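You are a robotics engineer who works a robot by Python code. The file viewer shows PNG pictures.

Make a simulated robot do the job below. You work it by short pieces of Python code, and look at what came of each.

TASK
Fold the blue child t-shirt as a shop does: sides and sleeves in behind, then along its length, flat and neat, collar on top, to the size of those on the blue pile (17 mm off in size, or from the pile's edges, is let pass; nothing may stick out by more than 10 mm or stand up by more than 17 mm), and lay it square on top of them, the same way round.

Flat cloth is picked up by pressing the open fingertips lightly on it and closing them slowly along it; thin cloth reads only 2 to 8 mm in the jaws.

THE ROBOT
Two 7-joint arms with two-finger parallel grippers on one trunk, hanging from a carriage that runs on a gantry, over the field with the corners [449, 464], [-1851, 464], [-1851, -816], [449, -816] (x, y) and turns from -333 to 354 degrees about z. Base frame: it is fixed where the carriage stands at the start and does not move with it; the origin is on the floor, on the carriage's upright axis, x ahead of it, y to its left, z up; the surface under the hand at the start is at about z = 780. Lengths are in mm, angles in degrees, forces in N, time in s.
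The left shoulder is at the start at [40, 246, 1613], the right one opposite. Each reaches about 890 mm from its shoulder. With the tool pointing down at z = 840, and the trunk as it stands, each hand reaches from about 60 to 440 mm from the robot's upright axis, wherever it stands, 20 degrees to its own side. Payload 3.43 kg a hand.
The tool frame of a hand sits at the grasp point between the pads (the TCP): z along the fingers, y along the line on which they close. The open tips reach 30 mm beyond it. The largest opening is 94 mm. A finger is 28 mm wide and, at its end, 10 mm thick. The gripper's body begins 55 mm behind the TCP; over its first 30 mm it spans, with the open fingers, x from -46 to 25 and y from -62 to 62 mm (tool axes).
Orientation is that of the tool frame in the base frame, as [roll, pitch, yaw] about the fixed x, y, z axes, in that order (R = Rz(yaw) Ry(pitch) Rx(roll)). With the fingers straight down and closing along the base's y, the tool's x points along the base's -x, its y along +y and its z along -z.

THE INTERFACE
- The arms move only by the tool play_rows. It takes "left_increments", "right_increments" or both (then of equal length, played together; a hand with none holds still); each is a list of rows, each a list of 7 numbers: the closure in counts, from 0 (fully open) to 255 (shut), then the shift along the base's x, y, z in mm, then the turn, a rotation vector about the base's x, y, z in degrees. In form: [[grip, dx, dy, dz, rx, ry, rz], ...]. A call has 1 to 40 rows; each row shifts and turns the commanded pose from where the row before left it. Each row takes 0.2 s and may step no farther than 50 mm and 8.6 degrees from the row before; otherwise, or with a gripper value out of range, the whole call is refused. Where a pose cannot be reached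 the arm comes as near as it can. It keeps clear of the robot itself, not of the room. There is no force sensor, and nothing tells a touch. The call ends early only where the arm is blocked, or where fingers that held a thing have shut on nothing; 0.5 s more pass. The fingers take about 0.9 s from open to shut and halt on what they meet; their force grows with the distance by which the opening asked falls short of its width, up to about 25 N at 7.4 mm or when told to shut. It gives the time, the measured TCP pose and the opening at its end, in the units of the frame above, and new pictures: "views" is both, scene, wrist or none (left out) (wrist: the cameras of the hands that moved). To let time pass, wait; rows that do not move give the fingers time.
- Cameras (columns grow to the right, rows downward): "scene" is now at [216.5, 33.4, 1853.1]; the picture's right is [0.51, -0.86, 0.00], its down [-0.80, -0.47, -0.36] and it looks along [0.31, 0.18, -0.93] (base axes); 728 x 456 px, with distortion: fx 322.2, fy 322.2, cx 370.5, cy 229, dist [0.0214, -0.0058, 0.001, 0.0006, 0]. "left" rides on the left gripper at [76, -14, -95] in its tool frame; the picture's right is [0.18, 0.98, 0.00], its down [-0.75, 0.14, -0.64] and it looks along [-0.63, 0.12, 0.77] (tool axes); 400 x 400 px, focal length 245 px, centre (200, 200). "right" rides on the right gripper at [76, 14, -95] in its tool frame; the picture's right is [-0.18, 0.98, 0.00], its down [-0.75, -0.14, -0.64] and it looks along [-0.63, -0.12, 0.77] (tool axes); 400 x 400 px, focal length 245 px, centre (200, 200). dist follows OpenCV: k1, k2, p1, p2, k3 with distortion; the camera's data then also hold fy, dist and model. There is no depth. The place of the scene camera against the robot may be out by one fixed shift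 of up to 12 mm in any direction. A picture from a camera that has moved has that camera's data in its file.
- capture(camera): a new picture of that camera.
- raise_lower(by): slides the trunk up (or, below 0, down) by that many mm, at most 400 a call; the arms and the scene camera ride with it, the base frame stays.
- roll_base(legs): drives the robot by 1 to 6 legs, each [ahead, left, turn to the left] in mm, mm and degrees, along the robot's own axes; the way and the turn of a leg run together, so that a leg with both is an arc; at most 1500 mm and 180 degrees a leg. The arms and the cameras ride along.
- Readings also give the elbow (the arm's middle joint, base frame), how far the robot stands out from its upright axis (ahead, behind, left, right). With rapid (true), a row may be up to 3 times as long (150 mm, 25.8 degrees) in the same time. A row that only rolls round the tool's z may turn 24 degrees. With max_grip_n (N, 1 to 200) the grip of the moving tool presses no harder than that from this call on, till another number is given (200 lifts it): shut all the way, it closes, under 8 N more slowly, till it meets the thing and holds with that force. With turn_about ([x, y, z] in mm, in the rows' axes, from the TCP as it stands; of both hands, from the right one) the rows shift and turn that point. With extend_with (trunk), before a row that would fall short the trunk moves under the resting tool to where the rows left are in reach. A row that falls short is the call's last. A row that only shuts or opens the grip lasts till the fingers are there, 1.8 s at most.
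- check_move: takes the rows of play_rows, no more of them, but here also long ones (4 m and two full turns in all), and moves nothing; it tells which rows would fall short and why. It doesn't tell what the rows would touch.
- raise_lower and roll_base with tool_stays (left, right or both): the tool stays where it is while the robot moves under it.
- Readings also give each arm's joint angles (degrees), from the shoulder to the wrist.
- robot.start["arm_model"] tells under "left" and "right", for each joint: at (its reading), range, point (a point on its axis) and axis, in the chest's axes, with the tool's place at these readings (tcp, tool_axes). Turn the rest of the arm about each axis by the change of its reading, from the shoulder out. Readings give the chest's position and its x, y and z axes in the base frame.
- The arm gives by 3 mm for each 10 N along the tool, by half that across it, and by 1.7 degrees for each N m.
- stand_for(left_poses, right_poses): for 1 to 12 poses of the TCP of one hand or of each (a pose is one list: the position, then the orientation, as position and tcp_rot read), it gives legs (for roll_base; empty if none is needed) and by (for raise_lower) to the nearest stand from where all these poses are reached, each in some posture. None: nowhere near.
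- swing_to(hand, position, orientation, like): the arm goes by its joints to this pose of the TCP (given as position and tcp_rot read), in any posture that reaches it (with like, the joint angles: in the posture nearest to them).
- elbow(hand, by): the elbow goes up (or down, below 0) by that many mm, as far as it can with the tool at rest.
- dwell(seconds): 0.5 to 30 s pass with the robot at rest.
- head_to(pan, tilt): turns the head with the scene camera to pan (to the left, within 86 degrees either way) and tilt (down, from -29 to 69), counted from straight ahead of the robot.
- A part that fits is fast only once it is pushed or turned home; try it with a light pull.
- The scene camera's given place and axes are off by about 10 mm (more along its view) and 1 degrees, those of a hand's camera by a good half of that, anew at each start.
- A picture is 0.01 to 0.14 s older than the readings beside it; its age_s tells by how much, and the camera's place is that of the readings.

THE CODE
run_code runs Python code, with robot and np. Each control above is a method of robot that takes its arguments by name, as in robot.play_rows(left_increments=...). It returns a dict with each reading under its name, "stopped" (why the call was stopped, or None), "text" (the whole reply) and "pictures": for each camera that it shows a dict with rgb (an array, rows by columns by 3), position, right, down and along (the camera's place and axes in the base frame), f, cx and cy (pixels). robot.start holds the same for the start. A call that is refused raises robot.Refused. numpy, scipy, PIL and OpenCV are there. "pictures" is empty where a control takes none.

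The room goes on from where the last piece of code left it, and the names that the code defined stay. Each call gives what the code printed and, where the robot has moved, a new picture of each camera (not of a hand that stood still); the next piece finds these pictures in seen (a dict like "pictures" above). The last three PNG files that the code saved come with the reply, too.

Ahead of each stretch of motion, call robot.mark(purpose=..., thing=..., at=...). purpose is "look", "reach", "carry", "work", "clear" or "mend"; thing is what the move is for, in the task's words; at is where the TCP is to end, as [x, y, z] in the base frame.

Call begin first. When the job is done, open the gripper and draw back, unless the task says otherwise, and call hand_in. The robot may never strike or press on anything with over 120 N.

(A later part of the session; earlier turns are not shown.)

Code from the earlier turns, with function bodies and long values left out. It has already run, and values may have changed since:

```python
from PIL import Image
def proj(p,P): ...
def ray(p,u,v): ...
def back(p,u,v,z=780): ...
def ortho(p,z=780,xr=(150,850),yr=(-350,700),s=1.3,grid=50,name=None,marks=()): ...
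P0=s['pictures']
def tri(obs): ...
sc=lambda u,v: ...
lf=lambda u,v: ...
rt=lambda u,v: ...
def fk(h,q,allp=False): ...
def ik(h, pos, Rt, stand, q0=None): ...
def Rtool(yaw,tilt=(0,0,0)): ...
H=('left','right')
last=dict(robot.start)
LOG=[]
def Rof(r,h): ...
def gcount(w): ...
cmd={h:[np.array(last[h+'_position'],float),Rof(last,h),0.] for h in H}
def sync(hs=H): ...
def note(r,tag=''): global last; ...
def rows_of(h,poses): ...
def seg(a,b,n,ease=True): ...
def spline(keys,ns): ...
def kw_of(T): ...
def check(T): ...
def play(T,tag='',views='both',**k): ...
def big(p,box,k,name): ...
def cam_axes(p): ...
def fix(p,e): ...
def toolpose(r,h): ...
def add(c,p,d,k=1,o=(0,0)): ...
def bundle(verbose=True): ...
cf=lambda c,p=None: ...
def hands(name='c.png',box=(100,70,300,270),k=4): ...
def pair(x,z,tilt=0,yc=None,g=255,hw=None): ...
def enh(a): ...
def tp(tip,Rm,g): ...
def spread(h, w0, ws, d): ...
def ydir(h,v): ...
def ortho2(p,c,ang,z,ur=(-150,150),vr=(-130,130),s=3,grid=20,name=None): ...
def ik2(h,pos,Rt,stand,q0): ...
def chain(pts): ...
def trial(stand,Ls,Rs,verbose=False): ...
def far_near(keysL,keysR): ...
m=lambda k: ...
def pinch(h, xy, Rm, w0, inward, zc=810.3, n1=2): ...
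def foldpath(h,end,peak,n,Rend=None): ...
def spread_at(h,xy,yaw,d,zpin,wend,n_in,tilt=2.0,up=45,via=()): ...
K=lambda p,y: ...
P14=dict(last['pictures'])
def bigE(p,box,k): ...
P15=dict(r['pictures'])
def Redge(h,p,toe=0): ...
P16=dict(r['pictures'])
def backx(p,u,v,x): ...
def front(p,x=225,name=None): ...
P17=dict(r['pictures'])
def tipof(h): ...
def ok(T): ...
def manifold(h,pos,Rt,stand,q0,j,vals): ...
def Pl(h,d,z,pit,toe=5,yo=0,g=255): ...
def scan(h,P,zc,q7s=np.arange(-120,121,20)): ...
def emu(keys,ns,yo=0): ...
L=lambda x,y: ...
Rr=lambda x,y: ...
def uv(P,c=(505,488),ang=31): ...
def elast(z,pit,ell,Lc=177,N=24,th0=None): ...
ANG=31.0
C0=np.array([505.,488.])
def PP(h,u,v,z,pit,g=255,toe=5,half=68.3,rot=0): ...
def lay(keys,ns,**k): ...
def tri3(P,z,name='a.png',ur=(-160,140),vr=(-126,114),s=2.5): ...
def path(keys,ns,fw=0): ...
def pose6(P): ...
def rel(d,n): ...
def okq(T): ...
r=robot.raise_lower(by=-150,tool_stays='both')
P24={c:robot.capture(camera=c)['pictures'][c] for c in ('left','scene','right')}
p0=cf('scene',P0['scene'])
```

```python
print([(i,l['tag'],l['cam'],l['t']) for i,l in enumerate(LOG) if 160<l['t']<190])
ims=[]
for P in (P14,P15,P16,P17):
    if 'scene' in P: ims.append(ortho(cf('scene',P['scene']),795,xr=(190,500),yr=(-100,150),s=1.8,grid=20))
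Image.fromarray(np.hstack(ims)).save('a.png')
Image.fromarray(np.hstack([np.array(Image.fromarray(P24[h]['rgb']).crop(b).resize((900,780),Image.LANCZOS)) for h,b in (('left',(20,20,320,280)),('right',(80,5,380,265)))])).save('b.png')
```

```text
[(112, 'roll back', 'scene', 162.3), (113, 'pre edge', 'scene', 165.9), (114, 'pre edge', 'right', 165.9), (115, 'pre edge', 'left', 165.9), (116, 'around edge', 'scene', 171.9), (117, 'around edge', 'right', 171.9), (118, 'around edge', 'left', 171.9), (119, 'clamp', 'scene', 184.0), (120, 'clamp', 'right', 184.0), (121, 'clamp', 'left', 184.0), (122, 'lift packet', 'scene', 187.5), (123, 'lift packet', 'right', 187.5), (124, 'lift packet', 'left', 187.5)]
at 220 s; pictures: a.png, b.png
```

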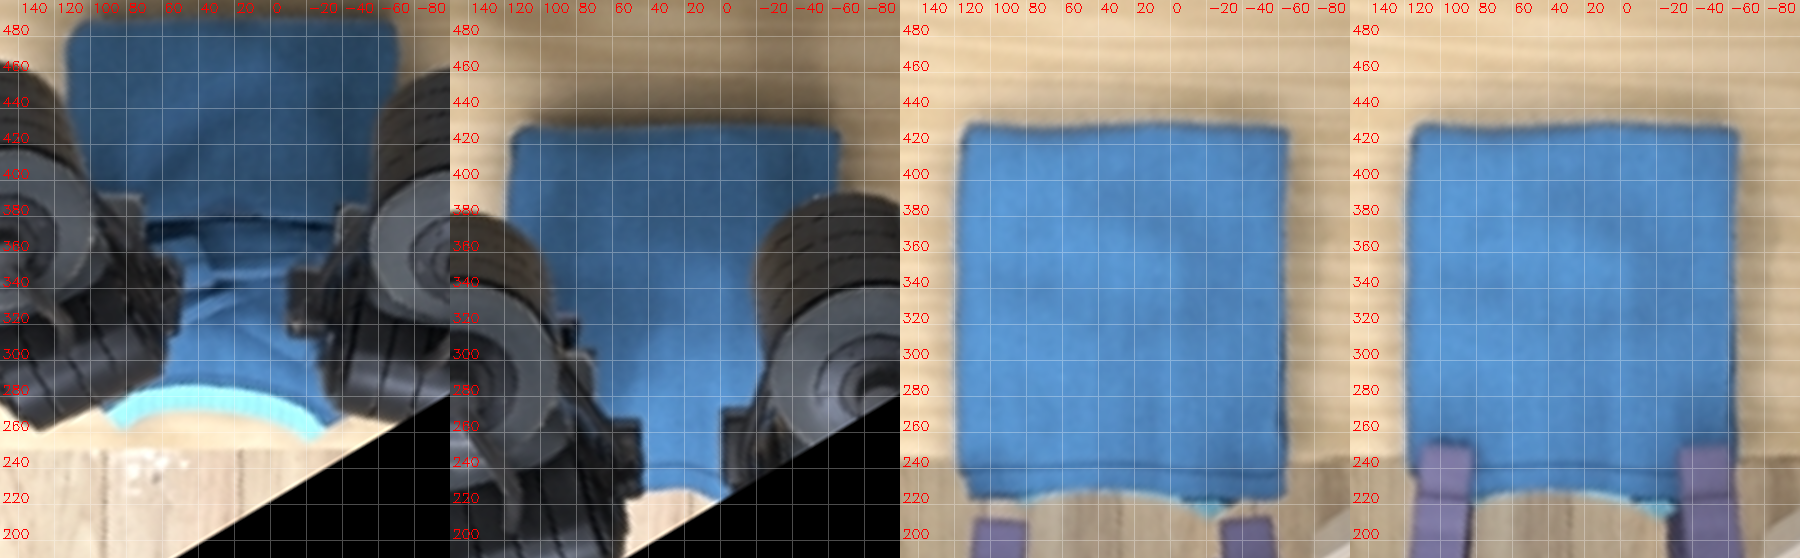

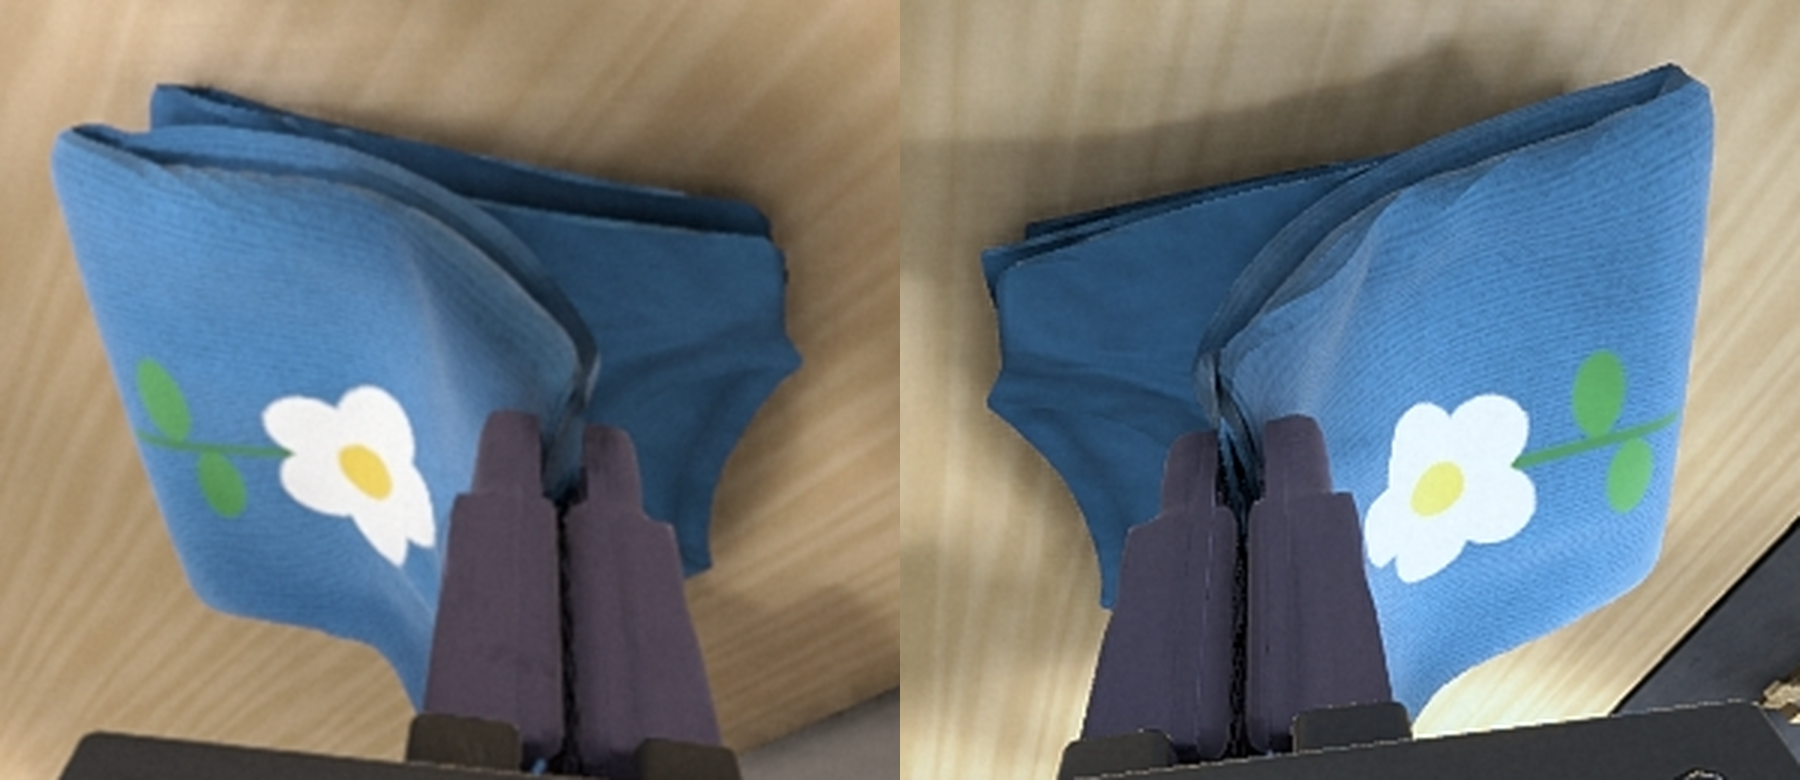

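```python
sync()
K4=[(45,-5,891,99,-3),(59,-5.8,866,104,-3),(68,-6.3,847,108,-3),(72,-6.5,837,110,-3)]
T=path(K4,[3,3,3,2])
g=gcount(44)
Trel={h:T[h]+spline([T[h][-1],PP(h,88,-6.5,851,108,g=g,rot=-3),PP(h,104,-6.5,900,102,g=g,rot=-3)],[4,4]) for h in H}
print(ok(Trel))
if ok(T):
    robot.mark(purpose='carry',thing='folded blue t-shirt onto the pile',at=[579,525,865])
    play(T,'lay4')
    P25=last['pictures'];tri3(P25,832)
    Image.fromarray(np.hstack([P25['left']['rgb'],P25['right']['rgb']])).resize((1600,800),Image.LANCZOS).save('b.png')
    for h in H: print(h,uv(tipof(h)))
```

```text
every row is in reach
True
every row is in reach
lay4 t 222.4 stopped None base [100.7, 235.7, 31.8] chest [99.6, 237.6, 1361.6]
   left [545.8, 587.1, 865.1] [-160.0, 5.0, 119.6] w 6.9 q [45.1, -14.8, -3.6, 30.9, 10.2, -96.2, -88.6] cmd [545.8 586.9 865.1]
   right [612.7, 462.5, 865.9] [160.0, 4.8, -63.7] w 7.4 q [39.3, -13.7, -2.7, 41.3, 8.8, -99.8, -82.3] cmd [612.4 461.7 865.1]
left [ 75.7  61.7 837. ]
right [ 69.2 -74.1 837.8]
at 222 s; pictures: scene, right, left, a.png, b.png
```

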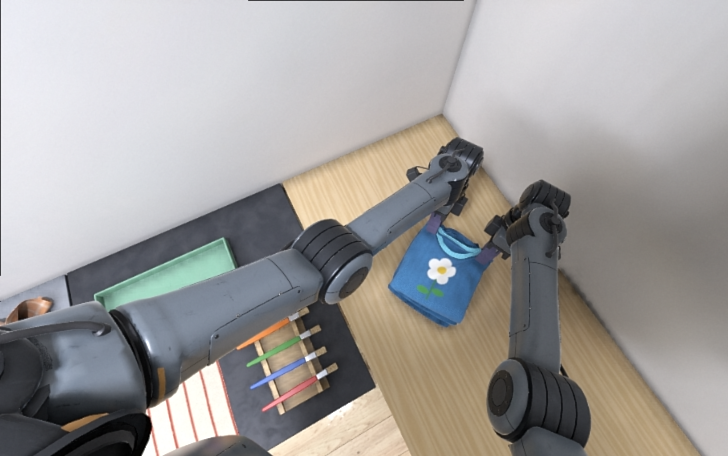

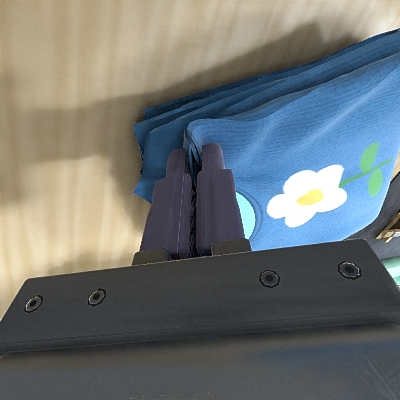

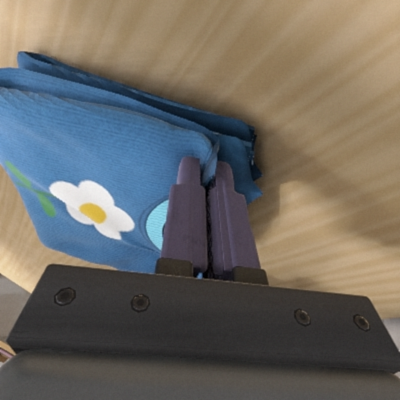

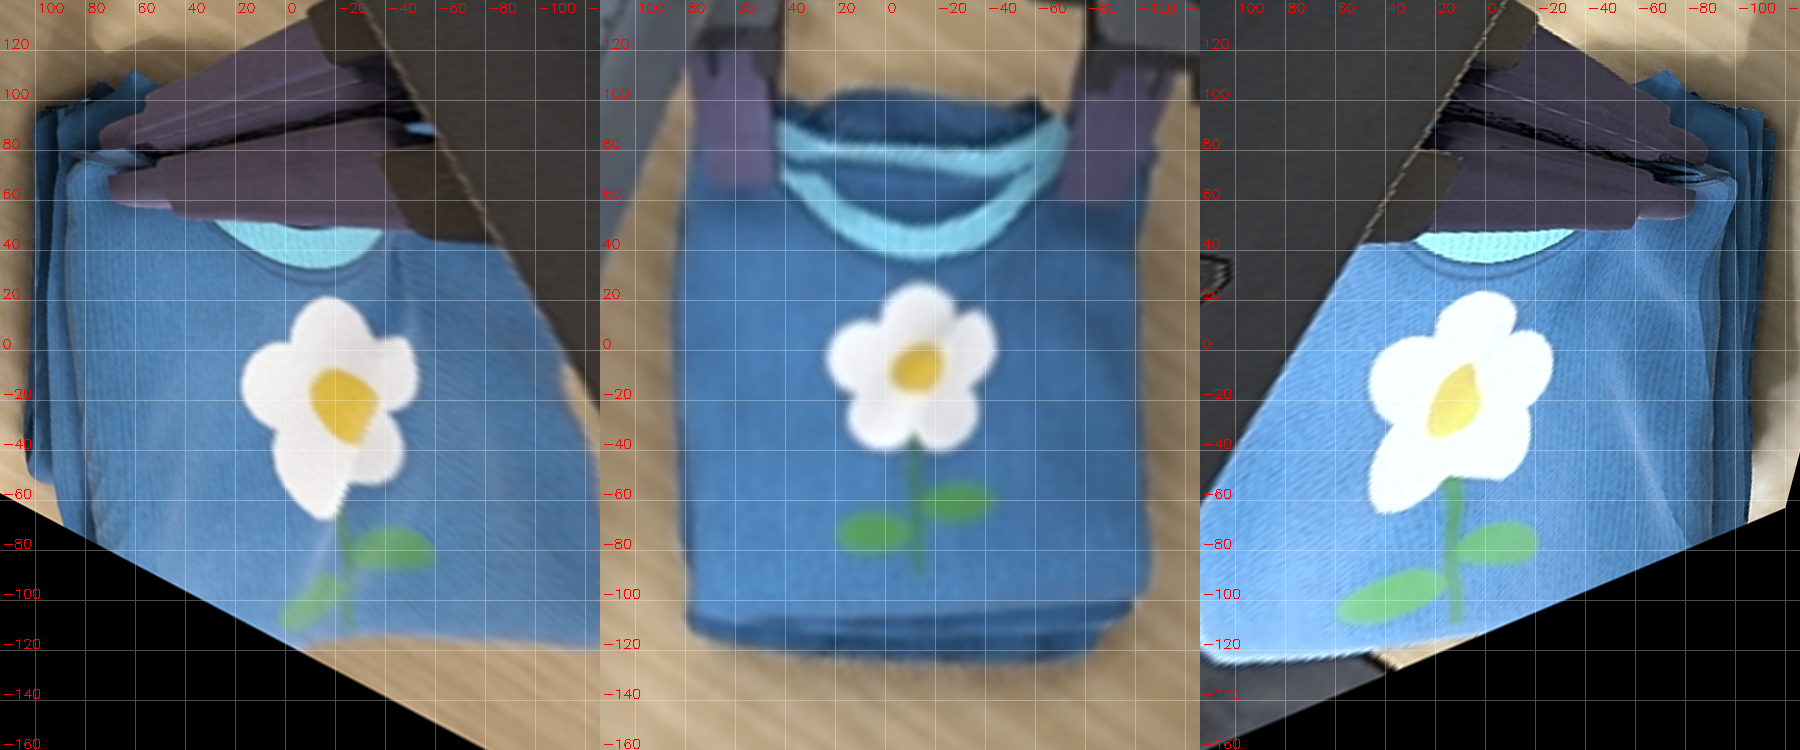

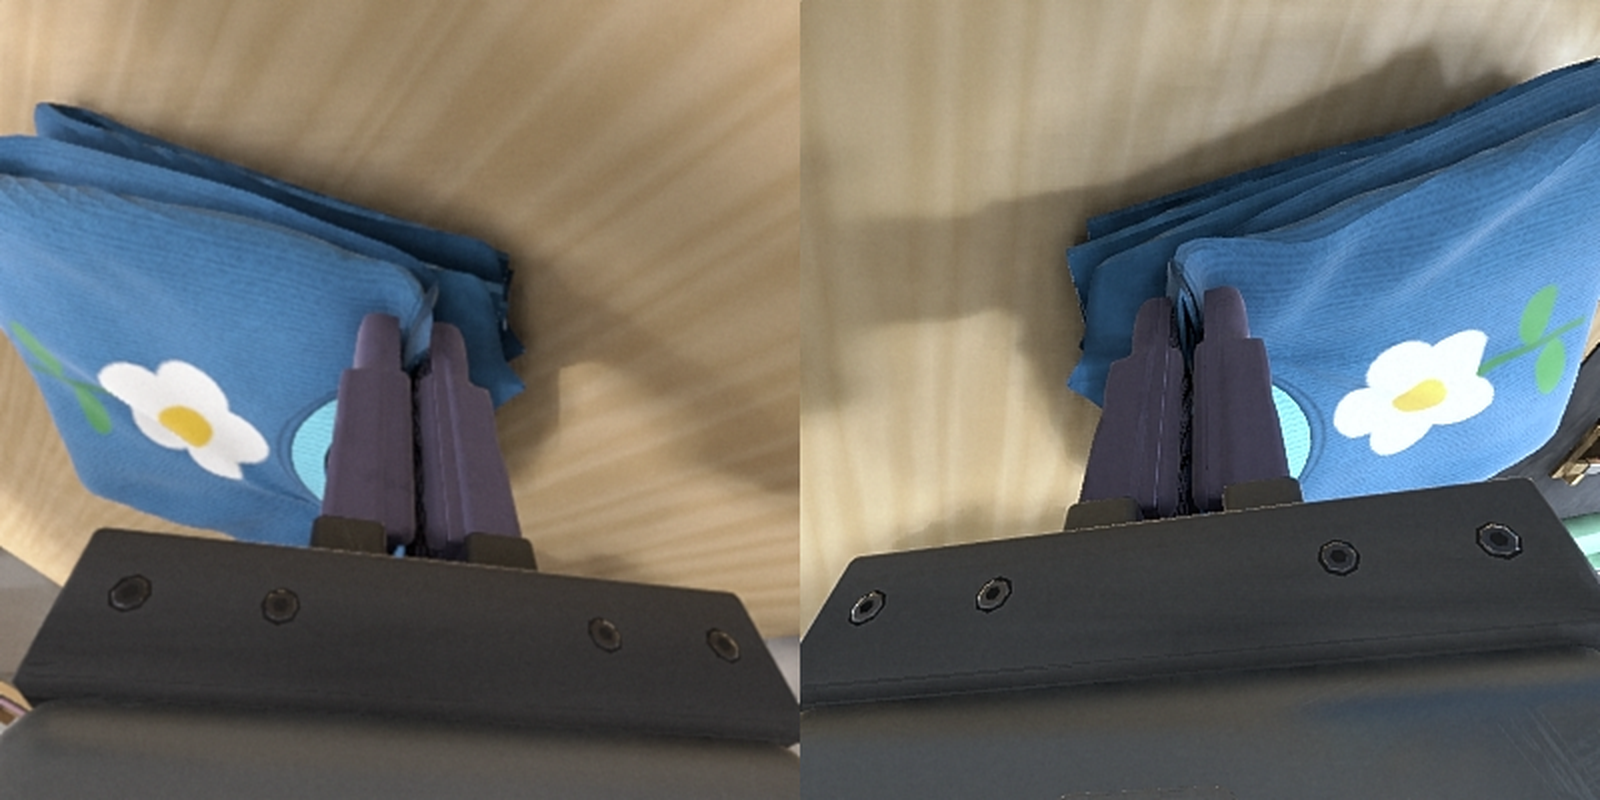

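```python
pl,pr,ps=cf('left',P25['left']),cf('right',P25['right']),cf('scene',P25['scene'])
for n,a,b in [('flower',(187,425),(1420,396)),('leaf R',(93,412),(1537,313)),('stem top',(103,392),(1480,370)),('petal top',(268,450),(1334,416))]:
    X,e=tri([(pl,a[0]/2,a[1]/2),(pr,(b[0]-800)/2,b[1]/2)]);print(n,uv(X),np.round(e,1))
Image.fromarray(P25['scene']['rgb']).crop((370,200,520,345)).resize((1050,1015),Image.LANCZOS).save('a.png')
o1=ortho2(cf('scene',P24['scene']),C0,ANG,815,ur=(-140,130),vr=(-126,114),s=3)
o2=ortho2(ps,C0,ANG,815,ur=(-140,130),vr=(-126,114),s=3)
Image.fromarray(np.hstack([o1,o2])).save('b.png')
print(uv(np.array(ps['position'])))
```

```text
flower [ -9.4  -5.5 843.4] [0.1 0.1]
leaf R [-61.3 -22.4 843.9] [0.7 0.7]
stem top [-4.350e+01 -3.000e-01  8.442e+02] [4. 4.]
petal top [ 25.5  -9.1 837.2] [0.8 0.8]
[-262.5   32.2 1602.9]
at 222 s; pictures: a.png, b.png
```

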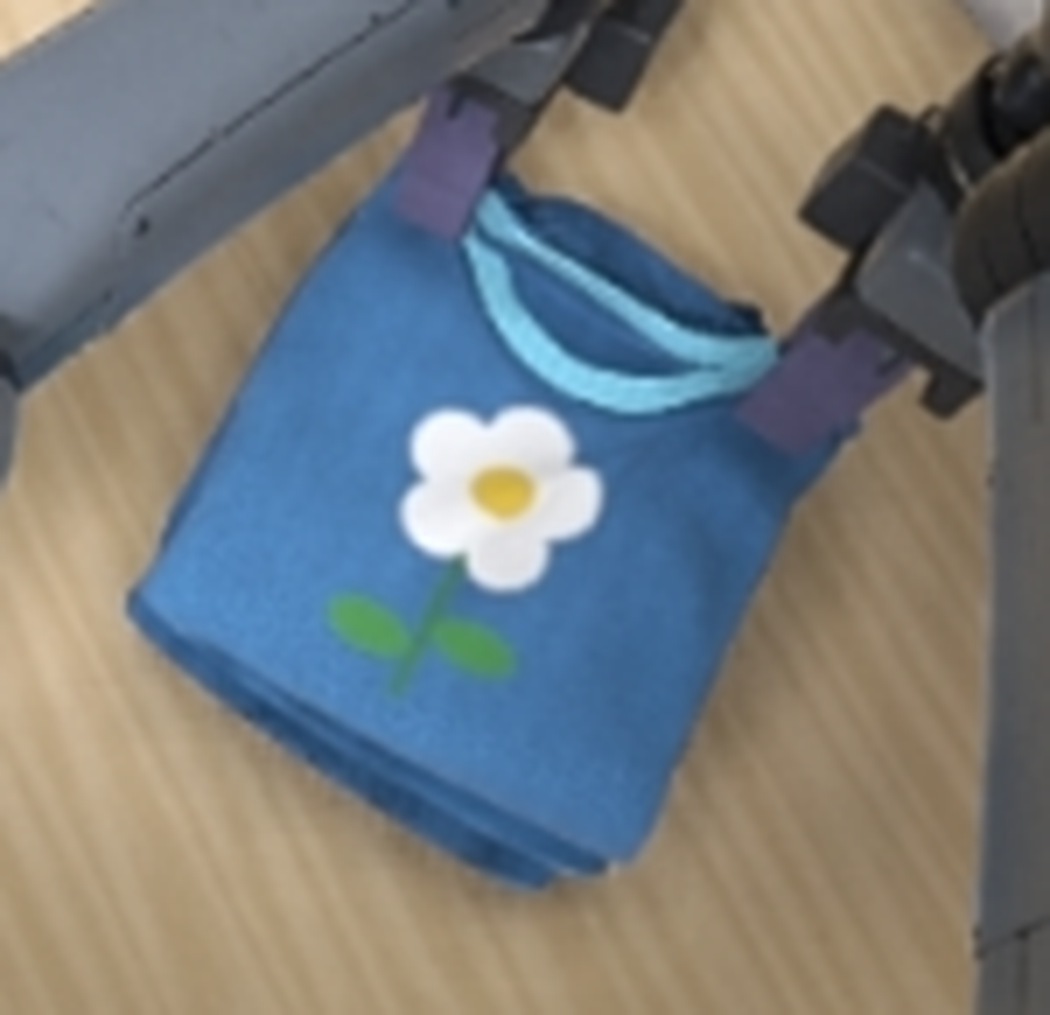

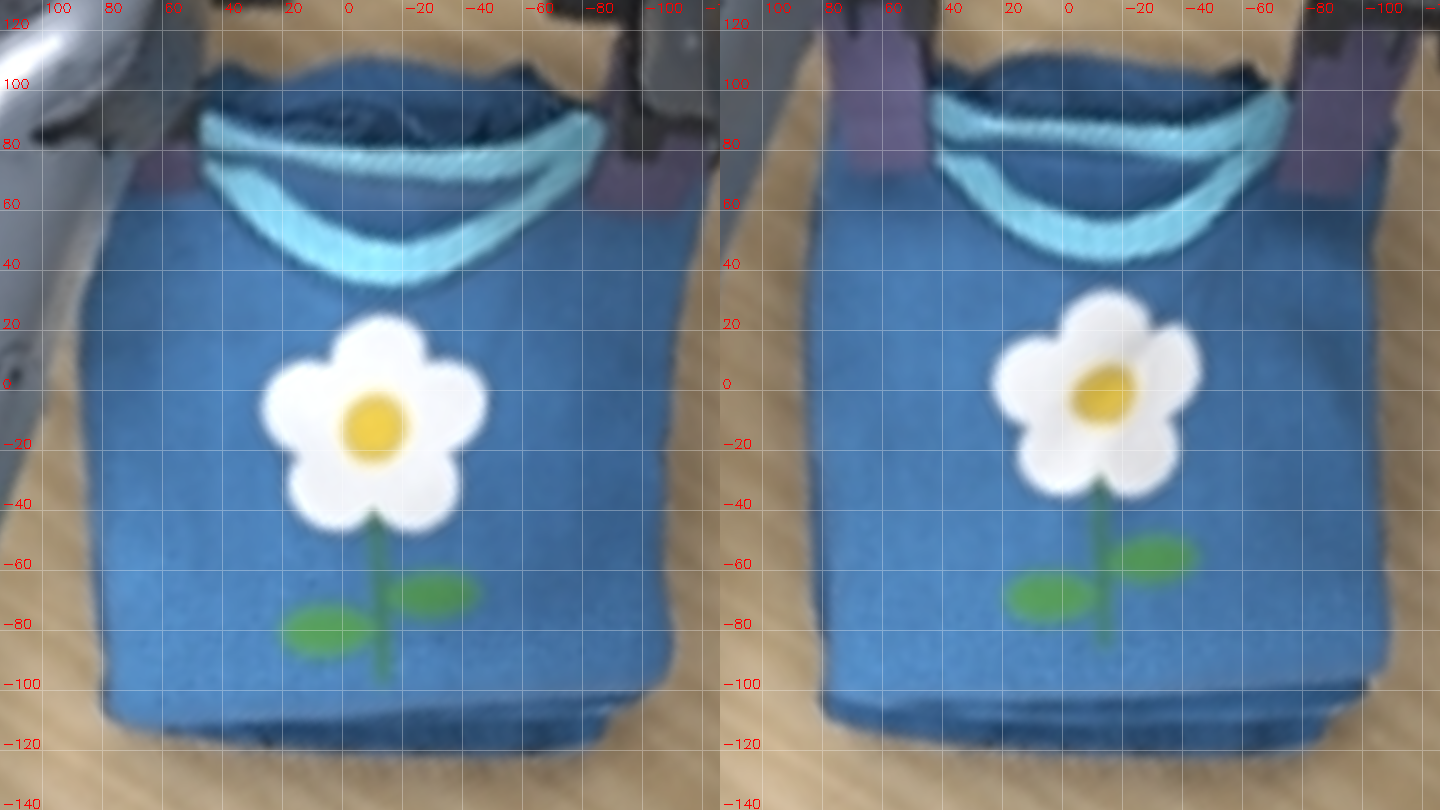

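```python
g1=gcount(20);g2=gcount(44)
T0={h:[(cmd[h][0].copy(),cmd[h][1],g1)] for h in H}
Tall={h:T0[h]+spline([T0[h][-1],PP(h,86,-6.5,848,109,g=g2,rot=-3),PP(h,101,-6.5,885,104,g=g2,rot=-3),PP(h,85,-6.5,930,94,g=g2,rot=-2)],[4,4,4]) for h in H}
if ok(Tall):
    robot.mark(purpose='clear',thing='folded blue t-shirt',at=[583,527,960])
    r=play(T0,'open',views='wrist');P26a=r['pictures']
    r=play({h:Tall[h][1:] for h in H},'release')
    P26=r['pictures'];tri3(P26,832)
    Image.fromarray(np.hstack([P26['left']['rgb'],P26['right']['rgb']])).resize((1600,800),Image.LANCZOS).save('b.png')
```

```text
every row is in reach
open t 227.8 stopped None base [100.7, 235.7, 31.8] chest [99.5, 237.6, 1361.6]
   left [545.8, 587.1, 864.6] [-159.8, 4.7, 119.7] w 19.8 q [45.5, -14.9, -3.7, 30.1, 10.1, -95.9, -88.4] cmd [545.8 586.9 865.1]
   right [612.0, 462.4, 864.4] [160.0, 4.9, -63.7] w 20.3 q [39.3, -13.7, -2.7, 41.2, 8.7, -99.6, -82.3] cmd [612.4 461.7 865.1]
release t 230.6 stopped None base [100.7, 235.7, 31.8] chest [99.6, 237.7, 1361.6]
   left [548.7, 589.3, 959.8] [-176.1, 5.1, 119.3] w 43.5 q [30.8, -11.4, -13.9, 71.4, 12.4, -106.7, -86.6] cmd [548.7 589.2 959.8]
   right [617.1, 465.9, 959.8] [176.0, 5.1, -61.3] w 43.5 q [28.7, -10.9, -12.1, 74.8, 8.6, -107.5, -79.7] cmd [617.4 465.2 959.8]
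at 231 s; pictures: scene, right, left, a.png, b.png
```

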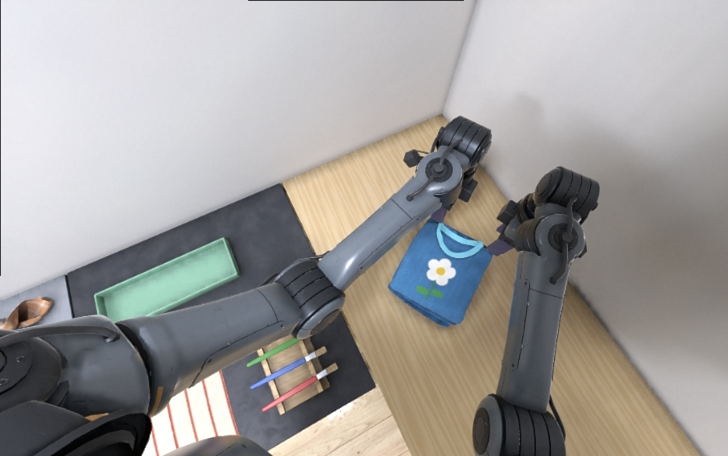

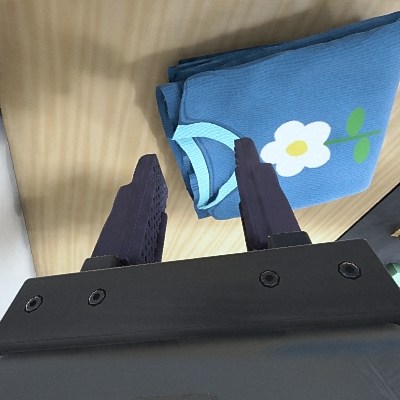

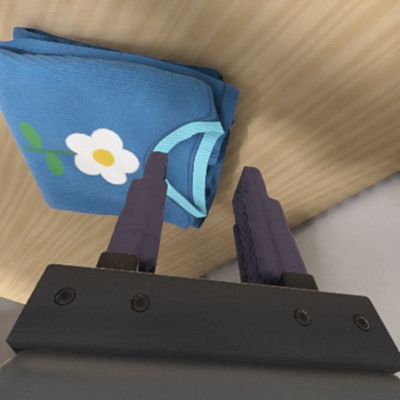

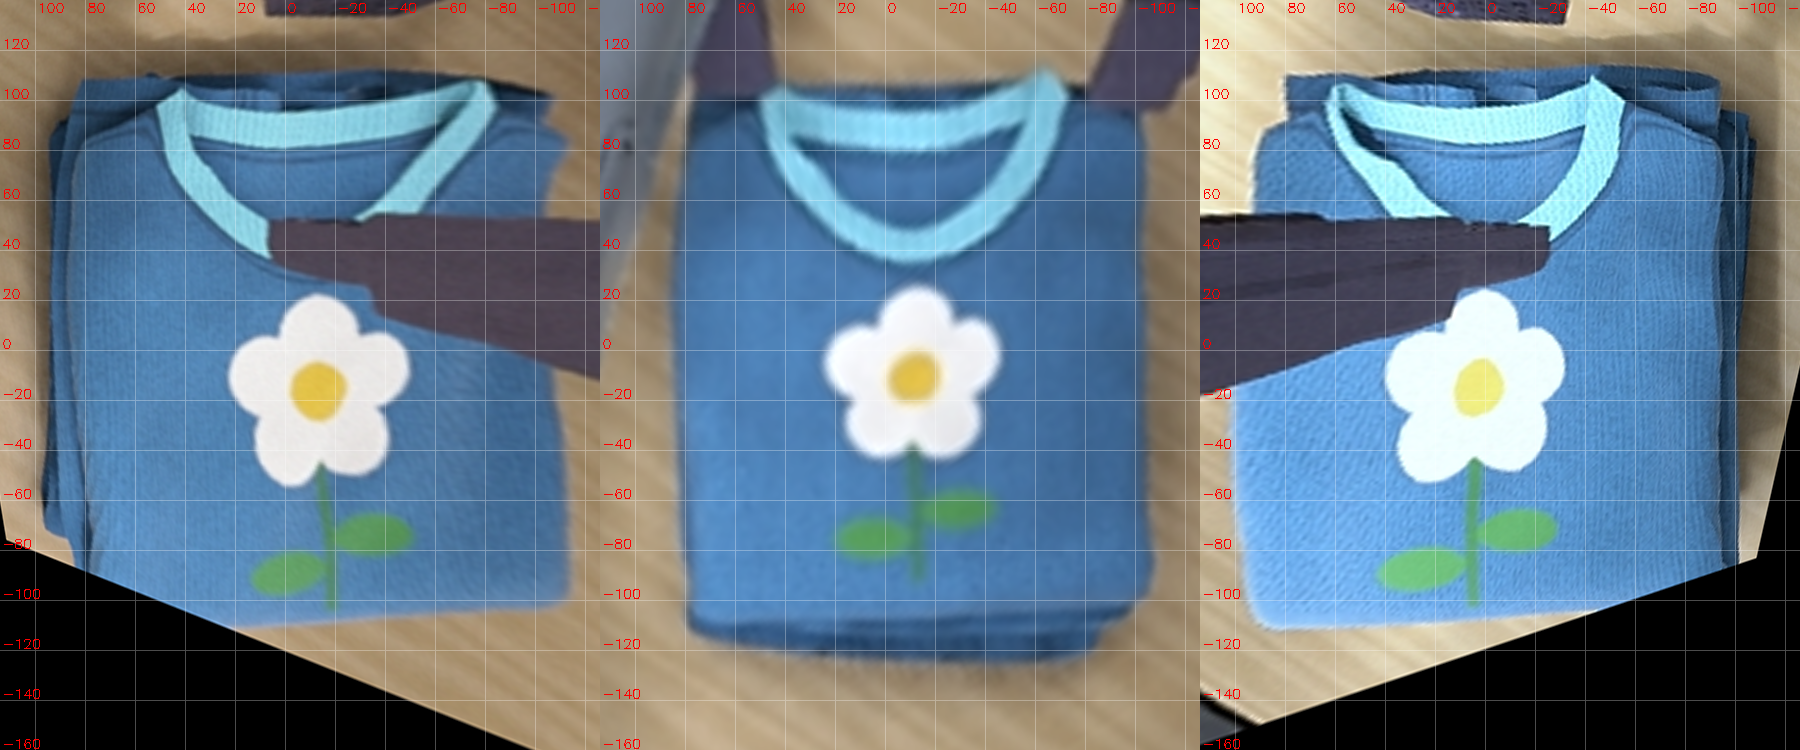

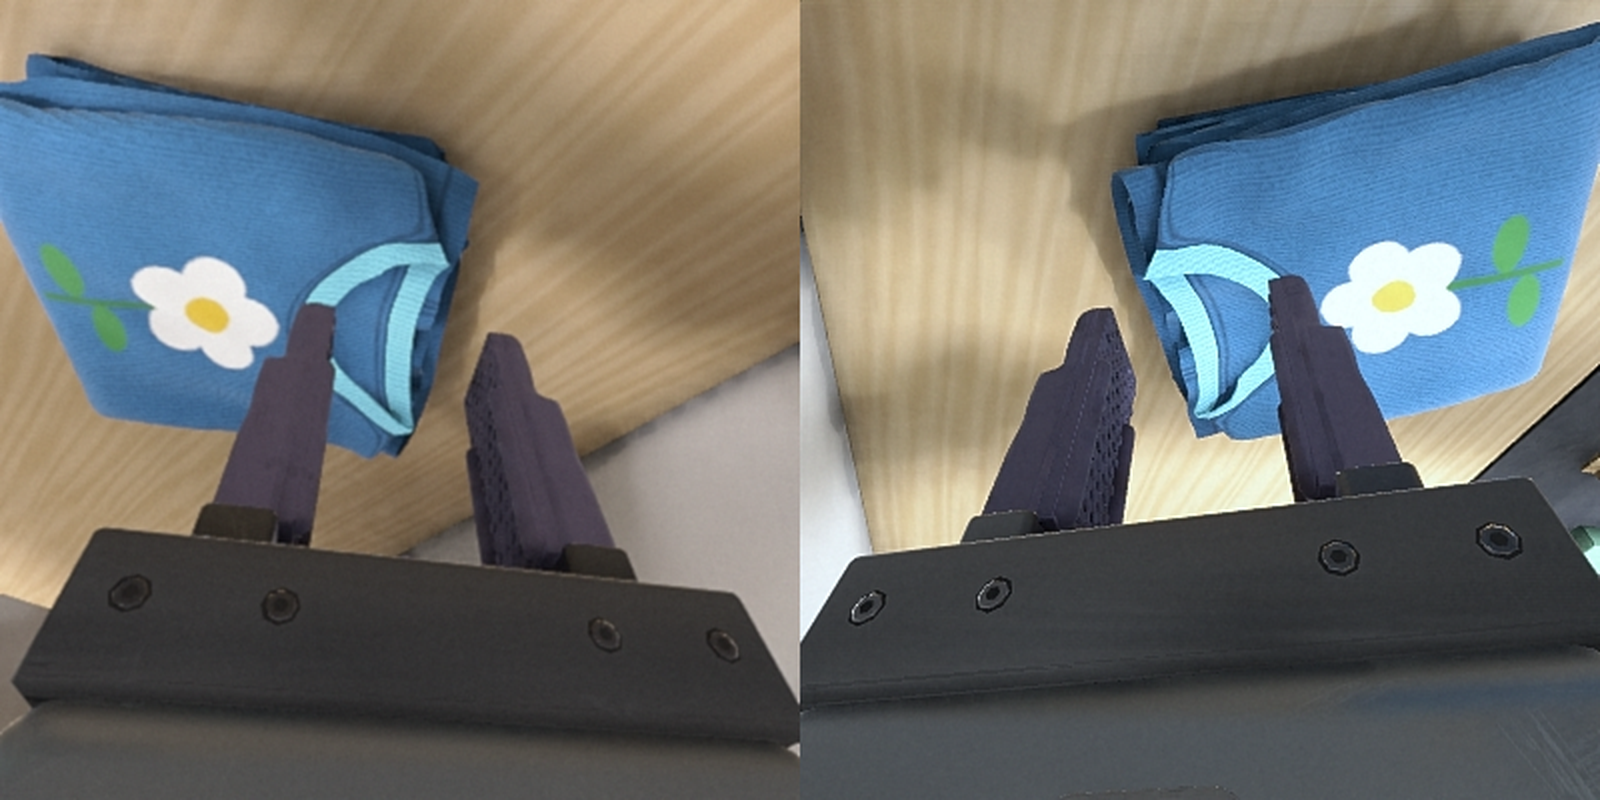

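```python
pl,pr,ps=cf('left',P26['left']),cf('right',P26['right']),cf('scene',P26['scene'])
bl=(140,50,260,240);br=(140,50,260,240)
Image.fromarray(np.hstack([np.array(Image.fromarray(P26[h]['rgb']).crop(b).resize((720,1140),Image.LANCZOS)) for h,b in (('left',bl),('right',br))])).save('b.png')
for n,a,b in [('flower',(207,315),(1393,297)),('leaf R',(110,328),(1511,244)),('leaf L',(62,270),(1523,298)),('stem end',(47,296),(1562,262)),('stem top',(147,306),(1452,285)),('petal top',(279,331),(1321,309))]:
    X,e=tri([(pl,a[0]/2,a[1]/2),(pr,(b[0]-800)/2,b[1]/2)]);print(n,uv(X),np.round(e,1))
```

```text
flower [-11.3  -5.  841.8] [0.8 0.8]
leaf R [-63.7 -22.3 845.1] [0.3 0.3]
leaf L [-76.7  10.8 846.7] [0.9 0.9]
stem end [-90.2  -6.6 846.9] [0.2 0.2]
stem top [-40.7  -4.7 843.1] [1.2 1.2]
petal top [ 25.6  -7.7 841.4] [0.6 0.6]
at 231 s; pictures: b.png
```

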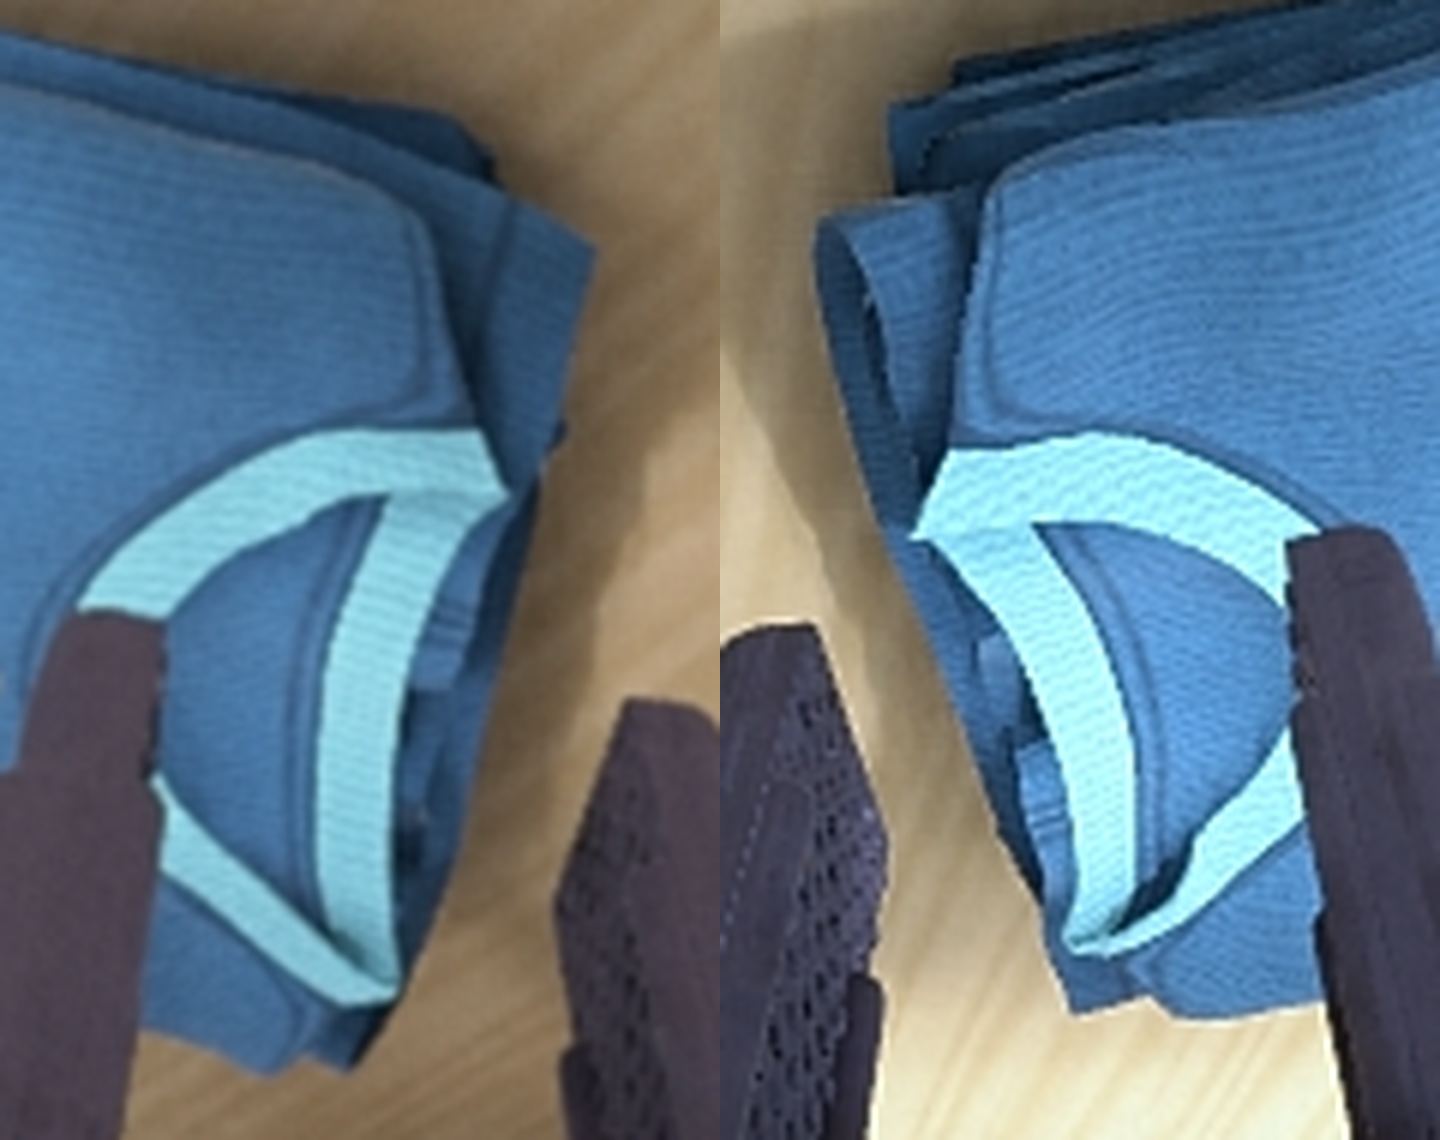

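```python
L=lambda x,y:(140+x/6,50+y/6)
Rr=lambda x,y:(140+(x-720)/6,50+y/6)
for n,a,b in [('tipL',(511,497),(1064,942)),('tipR',(398,990),(913,537)),('ribL out',(477,431),(1105,960)),('ribR out',(340,1005),(948,451)),('hemL',(596,246),(1072,1012)),('hemR',(348,1073),(822,220)),('shL',(415,210),(1170,1017)),('shR',(272,1075),(995,180)),('flapL corner',(458,688),(1018,746))]:
    X,e=tri([(pl,*L(*a)),(pr,*Rr(*b))]);print(n,uv(X),np.round(e,1))
```

```text
tipL [104.7  46.8 841.9] [0.6 0.6]
tipR [105.7 -54.2 852.8] [0.5 0.5]
ribL out [ 97.7  55.7 840.7] [0.8 0.8]
ribR out [ 96.4 -64.6 849.9] [1.4 1.4]
hemL [109.3  81.  830.1] [0.9 0.9]
hemR [103.3 -96.5 841. ] [2.6 2.6]
shL [ 85.6  83.  835.8] [3.4 3.4]
shR [ 83.2 -96.8 844.3] [1.1 1.1]
flapL corner [103.9   3.8 832.2] [0.5 0.5]
at 231 s; pictures: none, as the robot has not moved
```

```python
sync()
g=gcount(44)
def two(keys,ns,g=g,**k): return {h:spline([tuple(cmd[h])]+[PP(h,*q,g=g,**k) for q in keys],ns) for h in H}
KH=[(0,-6.5,900,91),(-50,-6.5,853,90)]
print(ok(two(KH+[(-50,-6.5,820,90),(-66,-6.5,820,90),(-60,-6.5,870,90),(55,-6.5,870,90),(55,-6.5,825,90),(80,-6.5,825,90)],[4,4,3,2,3,6,3,3])))
T=two(KH,[4,5])
if ok(T):
    robot.mark(purpose='mend',thing='folded blue t-shirt (hem shows behind the shoulders)',at=[465,457,883])
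    play(T,'hover fold')
    P27=last['pictures'];tri3(P27,835)
    Image.fromarray(np.hstack([P27['left']['rgb'],P27['right']['rgb']])).resize((1600,800),Image.LANCZOS).save('b.png')
```

```text
every row is in reach
True
every row is in reach
hover fold t 232.8 stopped None base [100.7, 235.7, 31.8] chest [99.5, 237.7, 1361.0]
   left [428.2, 518.0, 882.0] [-179.5, 4.9, 121.0] w 43.5 q [4.8, -3.5, -25.3, 96.4, 18.8, -101.1, -83.5] cmd [429.  517.5 882.9]
   right [501.6, 395.6, 881.5] [-179.9, 4.9, -59.0] w 43.5 q [3.1, -3.7, -22.2, 98.0, 11.7, -100.4, -78.5] cmd [502.  395.9 882.9]
at 233 s; pictures: scene, right, left, a.png, b.png
```

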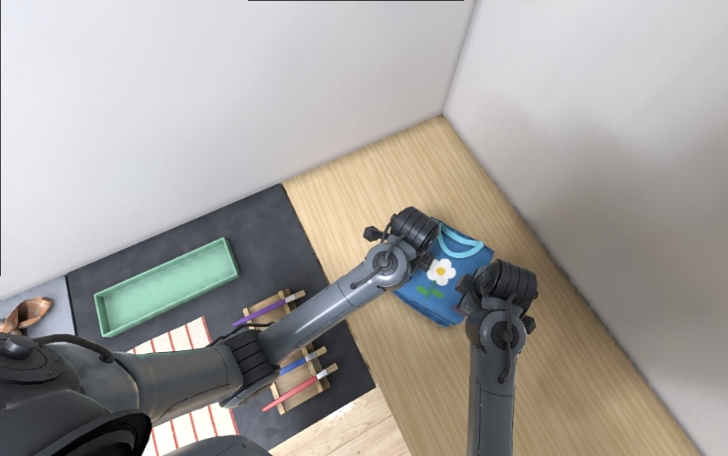

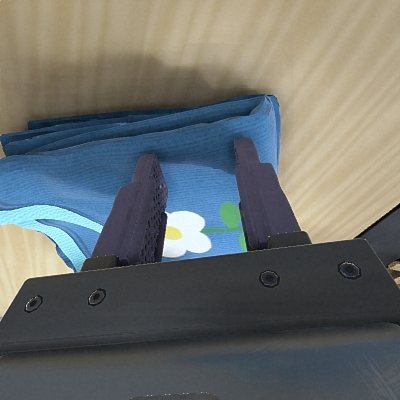

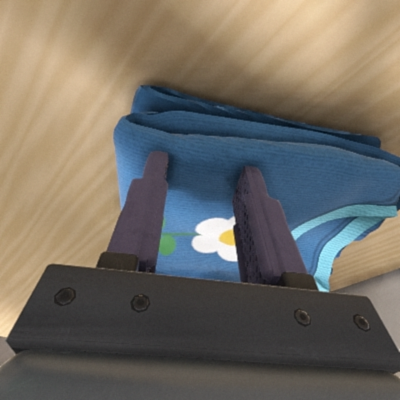

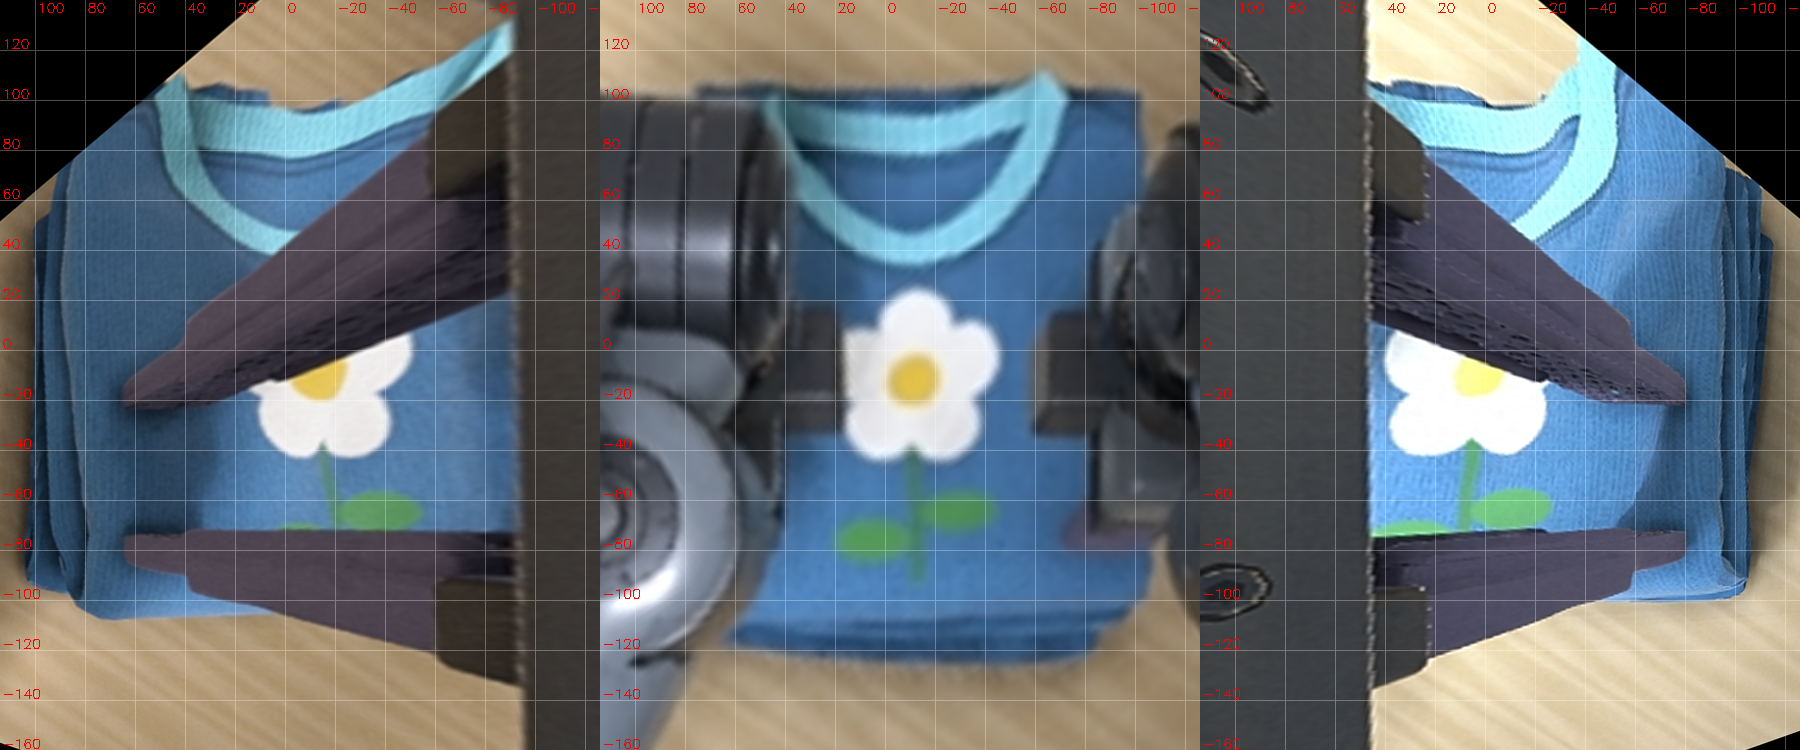

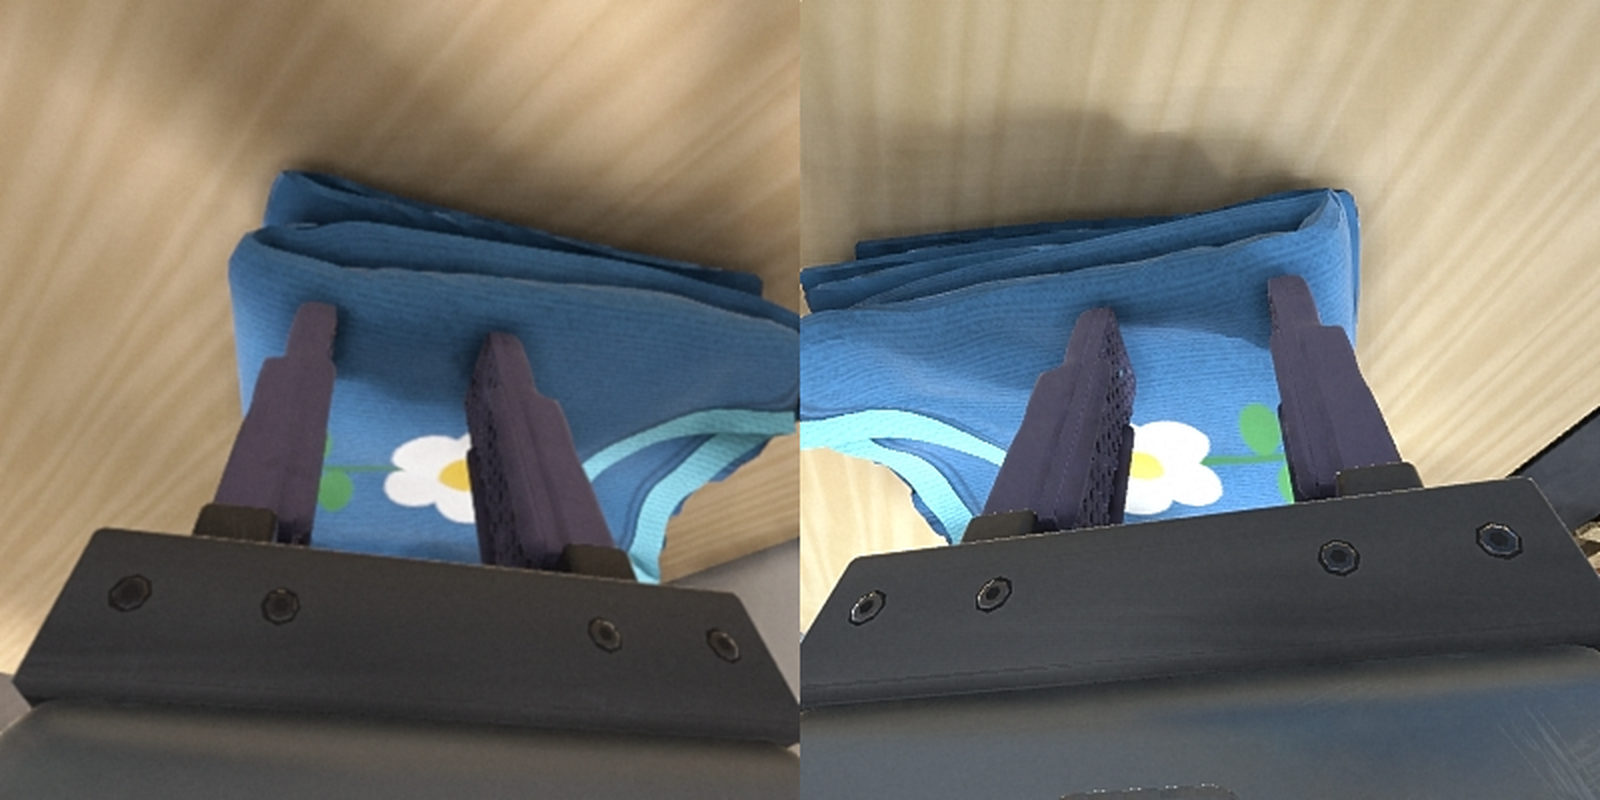

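```python
def defl(h): return last[h+'_position'][2]-cmd[h][0][2]
d0={h:defl(h) for h in H};print(d0)
Z={h:853. for h in H};done={h:False for h in H}
robot.mark(purpose='mend',thing='folded blue t-shirt: press near the fold',at=[465,457,855])
for z,n in [(835,3),(832,1),(829,1),(826.5,1),(824,1),(822,1),(820,1)]:
    hs=[h for h in H if not done[h]]
    if not hs: break
    T={h:seg(tuple(cmd[h]),PP(h,-50,-6.5,z,90,g=g),n) for h in hs}
    r=robot.play_rows(views='none',**kw_of(T))
    for h in T: cmd[h]=[np.array(T[h][-1][0],float),T[h][-1][1],T[h][-1][2]];Z[h]=z
    last=r
    print(z,r['stopped'],r['chest position'][2],{h:(round(defl(h),1),r[h+'_tcp_rot']) for h in H})
    if r['stopped']: break
    for h in hs:
        if defl(h)-max(d0[h],-0.5)>1.0: done[h]=True
print(Z,done)
P28={c:robot.capture(camera=c)['pictures'][c] for c in ('left','scene','right')}
Image.fromarray(np.hstack([P28['left']['rgb'],P28['right']['rgb']])).resize((1600,800),Image.LANCZOS).save('b.png')
tri3(P28,830)
```

```text
{'left': np.float64(-0.8858409427523384), 'right': np.float64(-1.3858409427523384)}
835 None 1361.0 {'left': (np.float64(0.3), [-179.6, 4.9, 121.0]), 'right': (np.float64(0.3), [-179.9, 4.9, -59.0])}
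832 None 1361.1 {'left': (np.float64(0.8), [-179.6, 4.9, 121.0]), 'right': (np.float64(1.1), [-179.9, 4.9, -59.0])}
{'left': 832, 'right': 832} {'left': True, 'right': True}
at 235 s; pictures: scene, right, left, b.png, a.png
```

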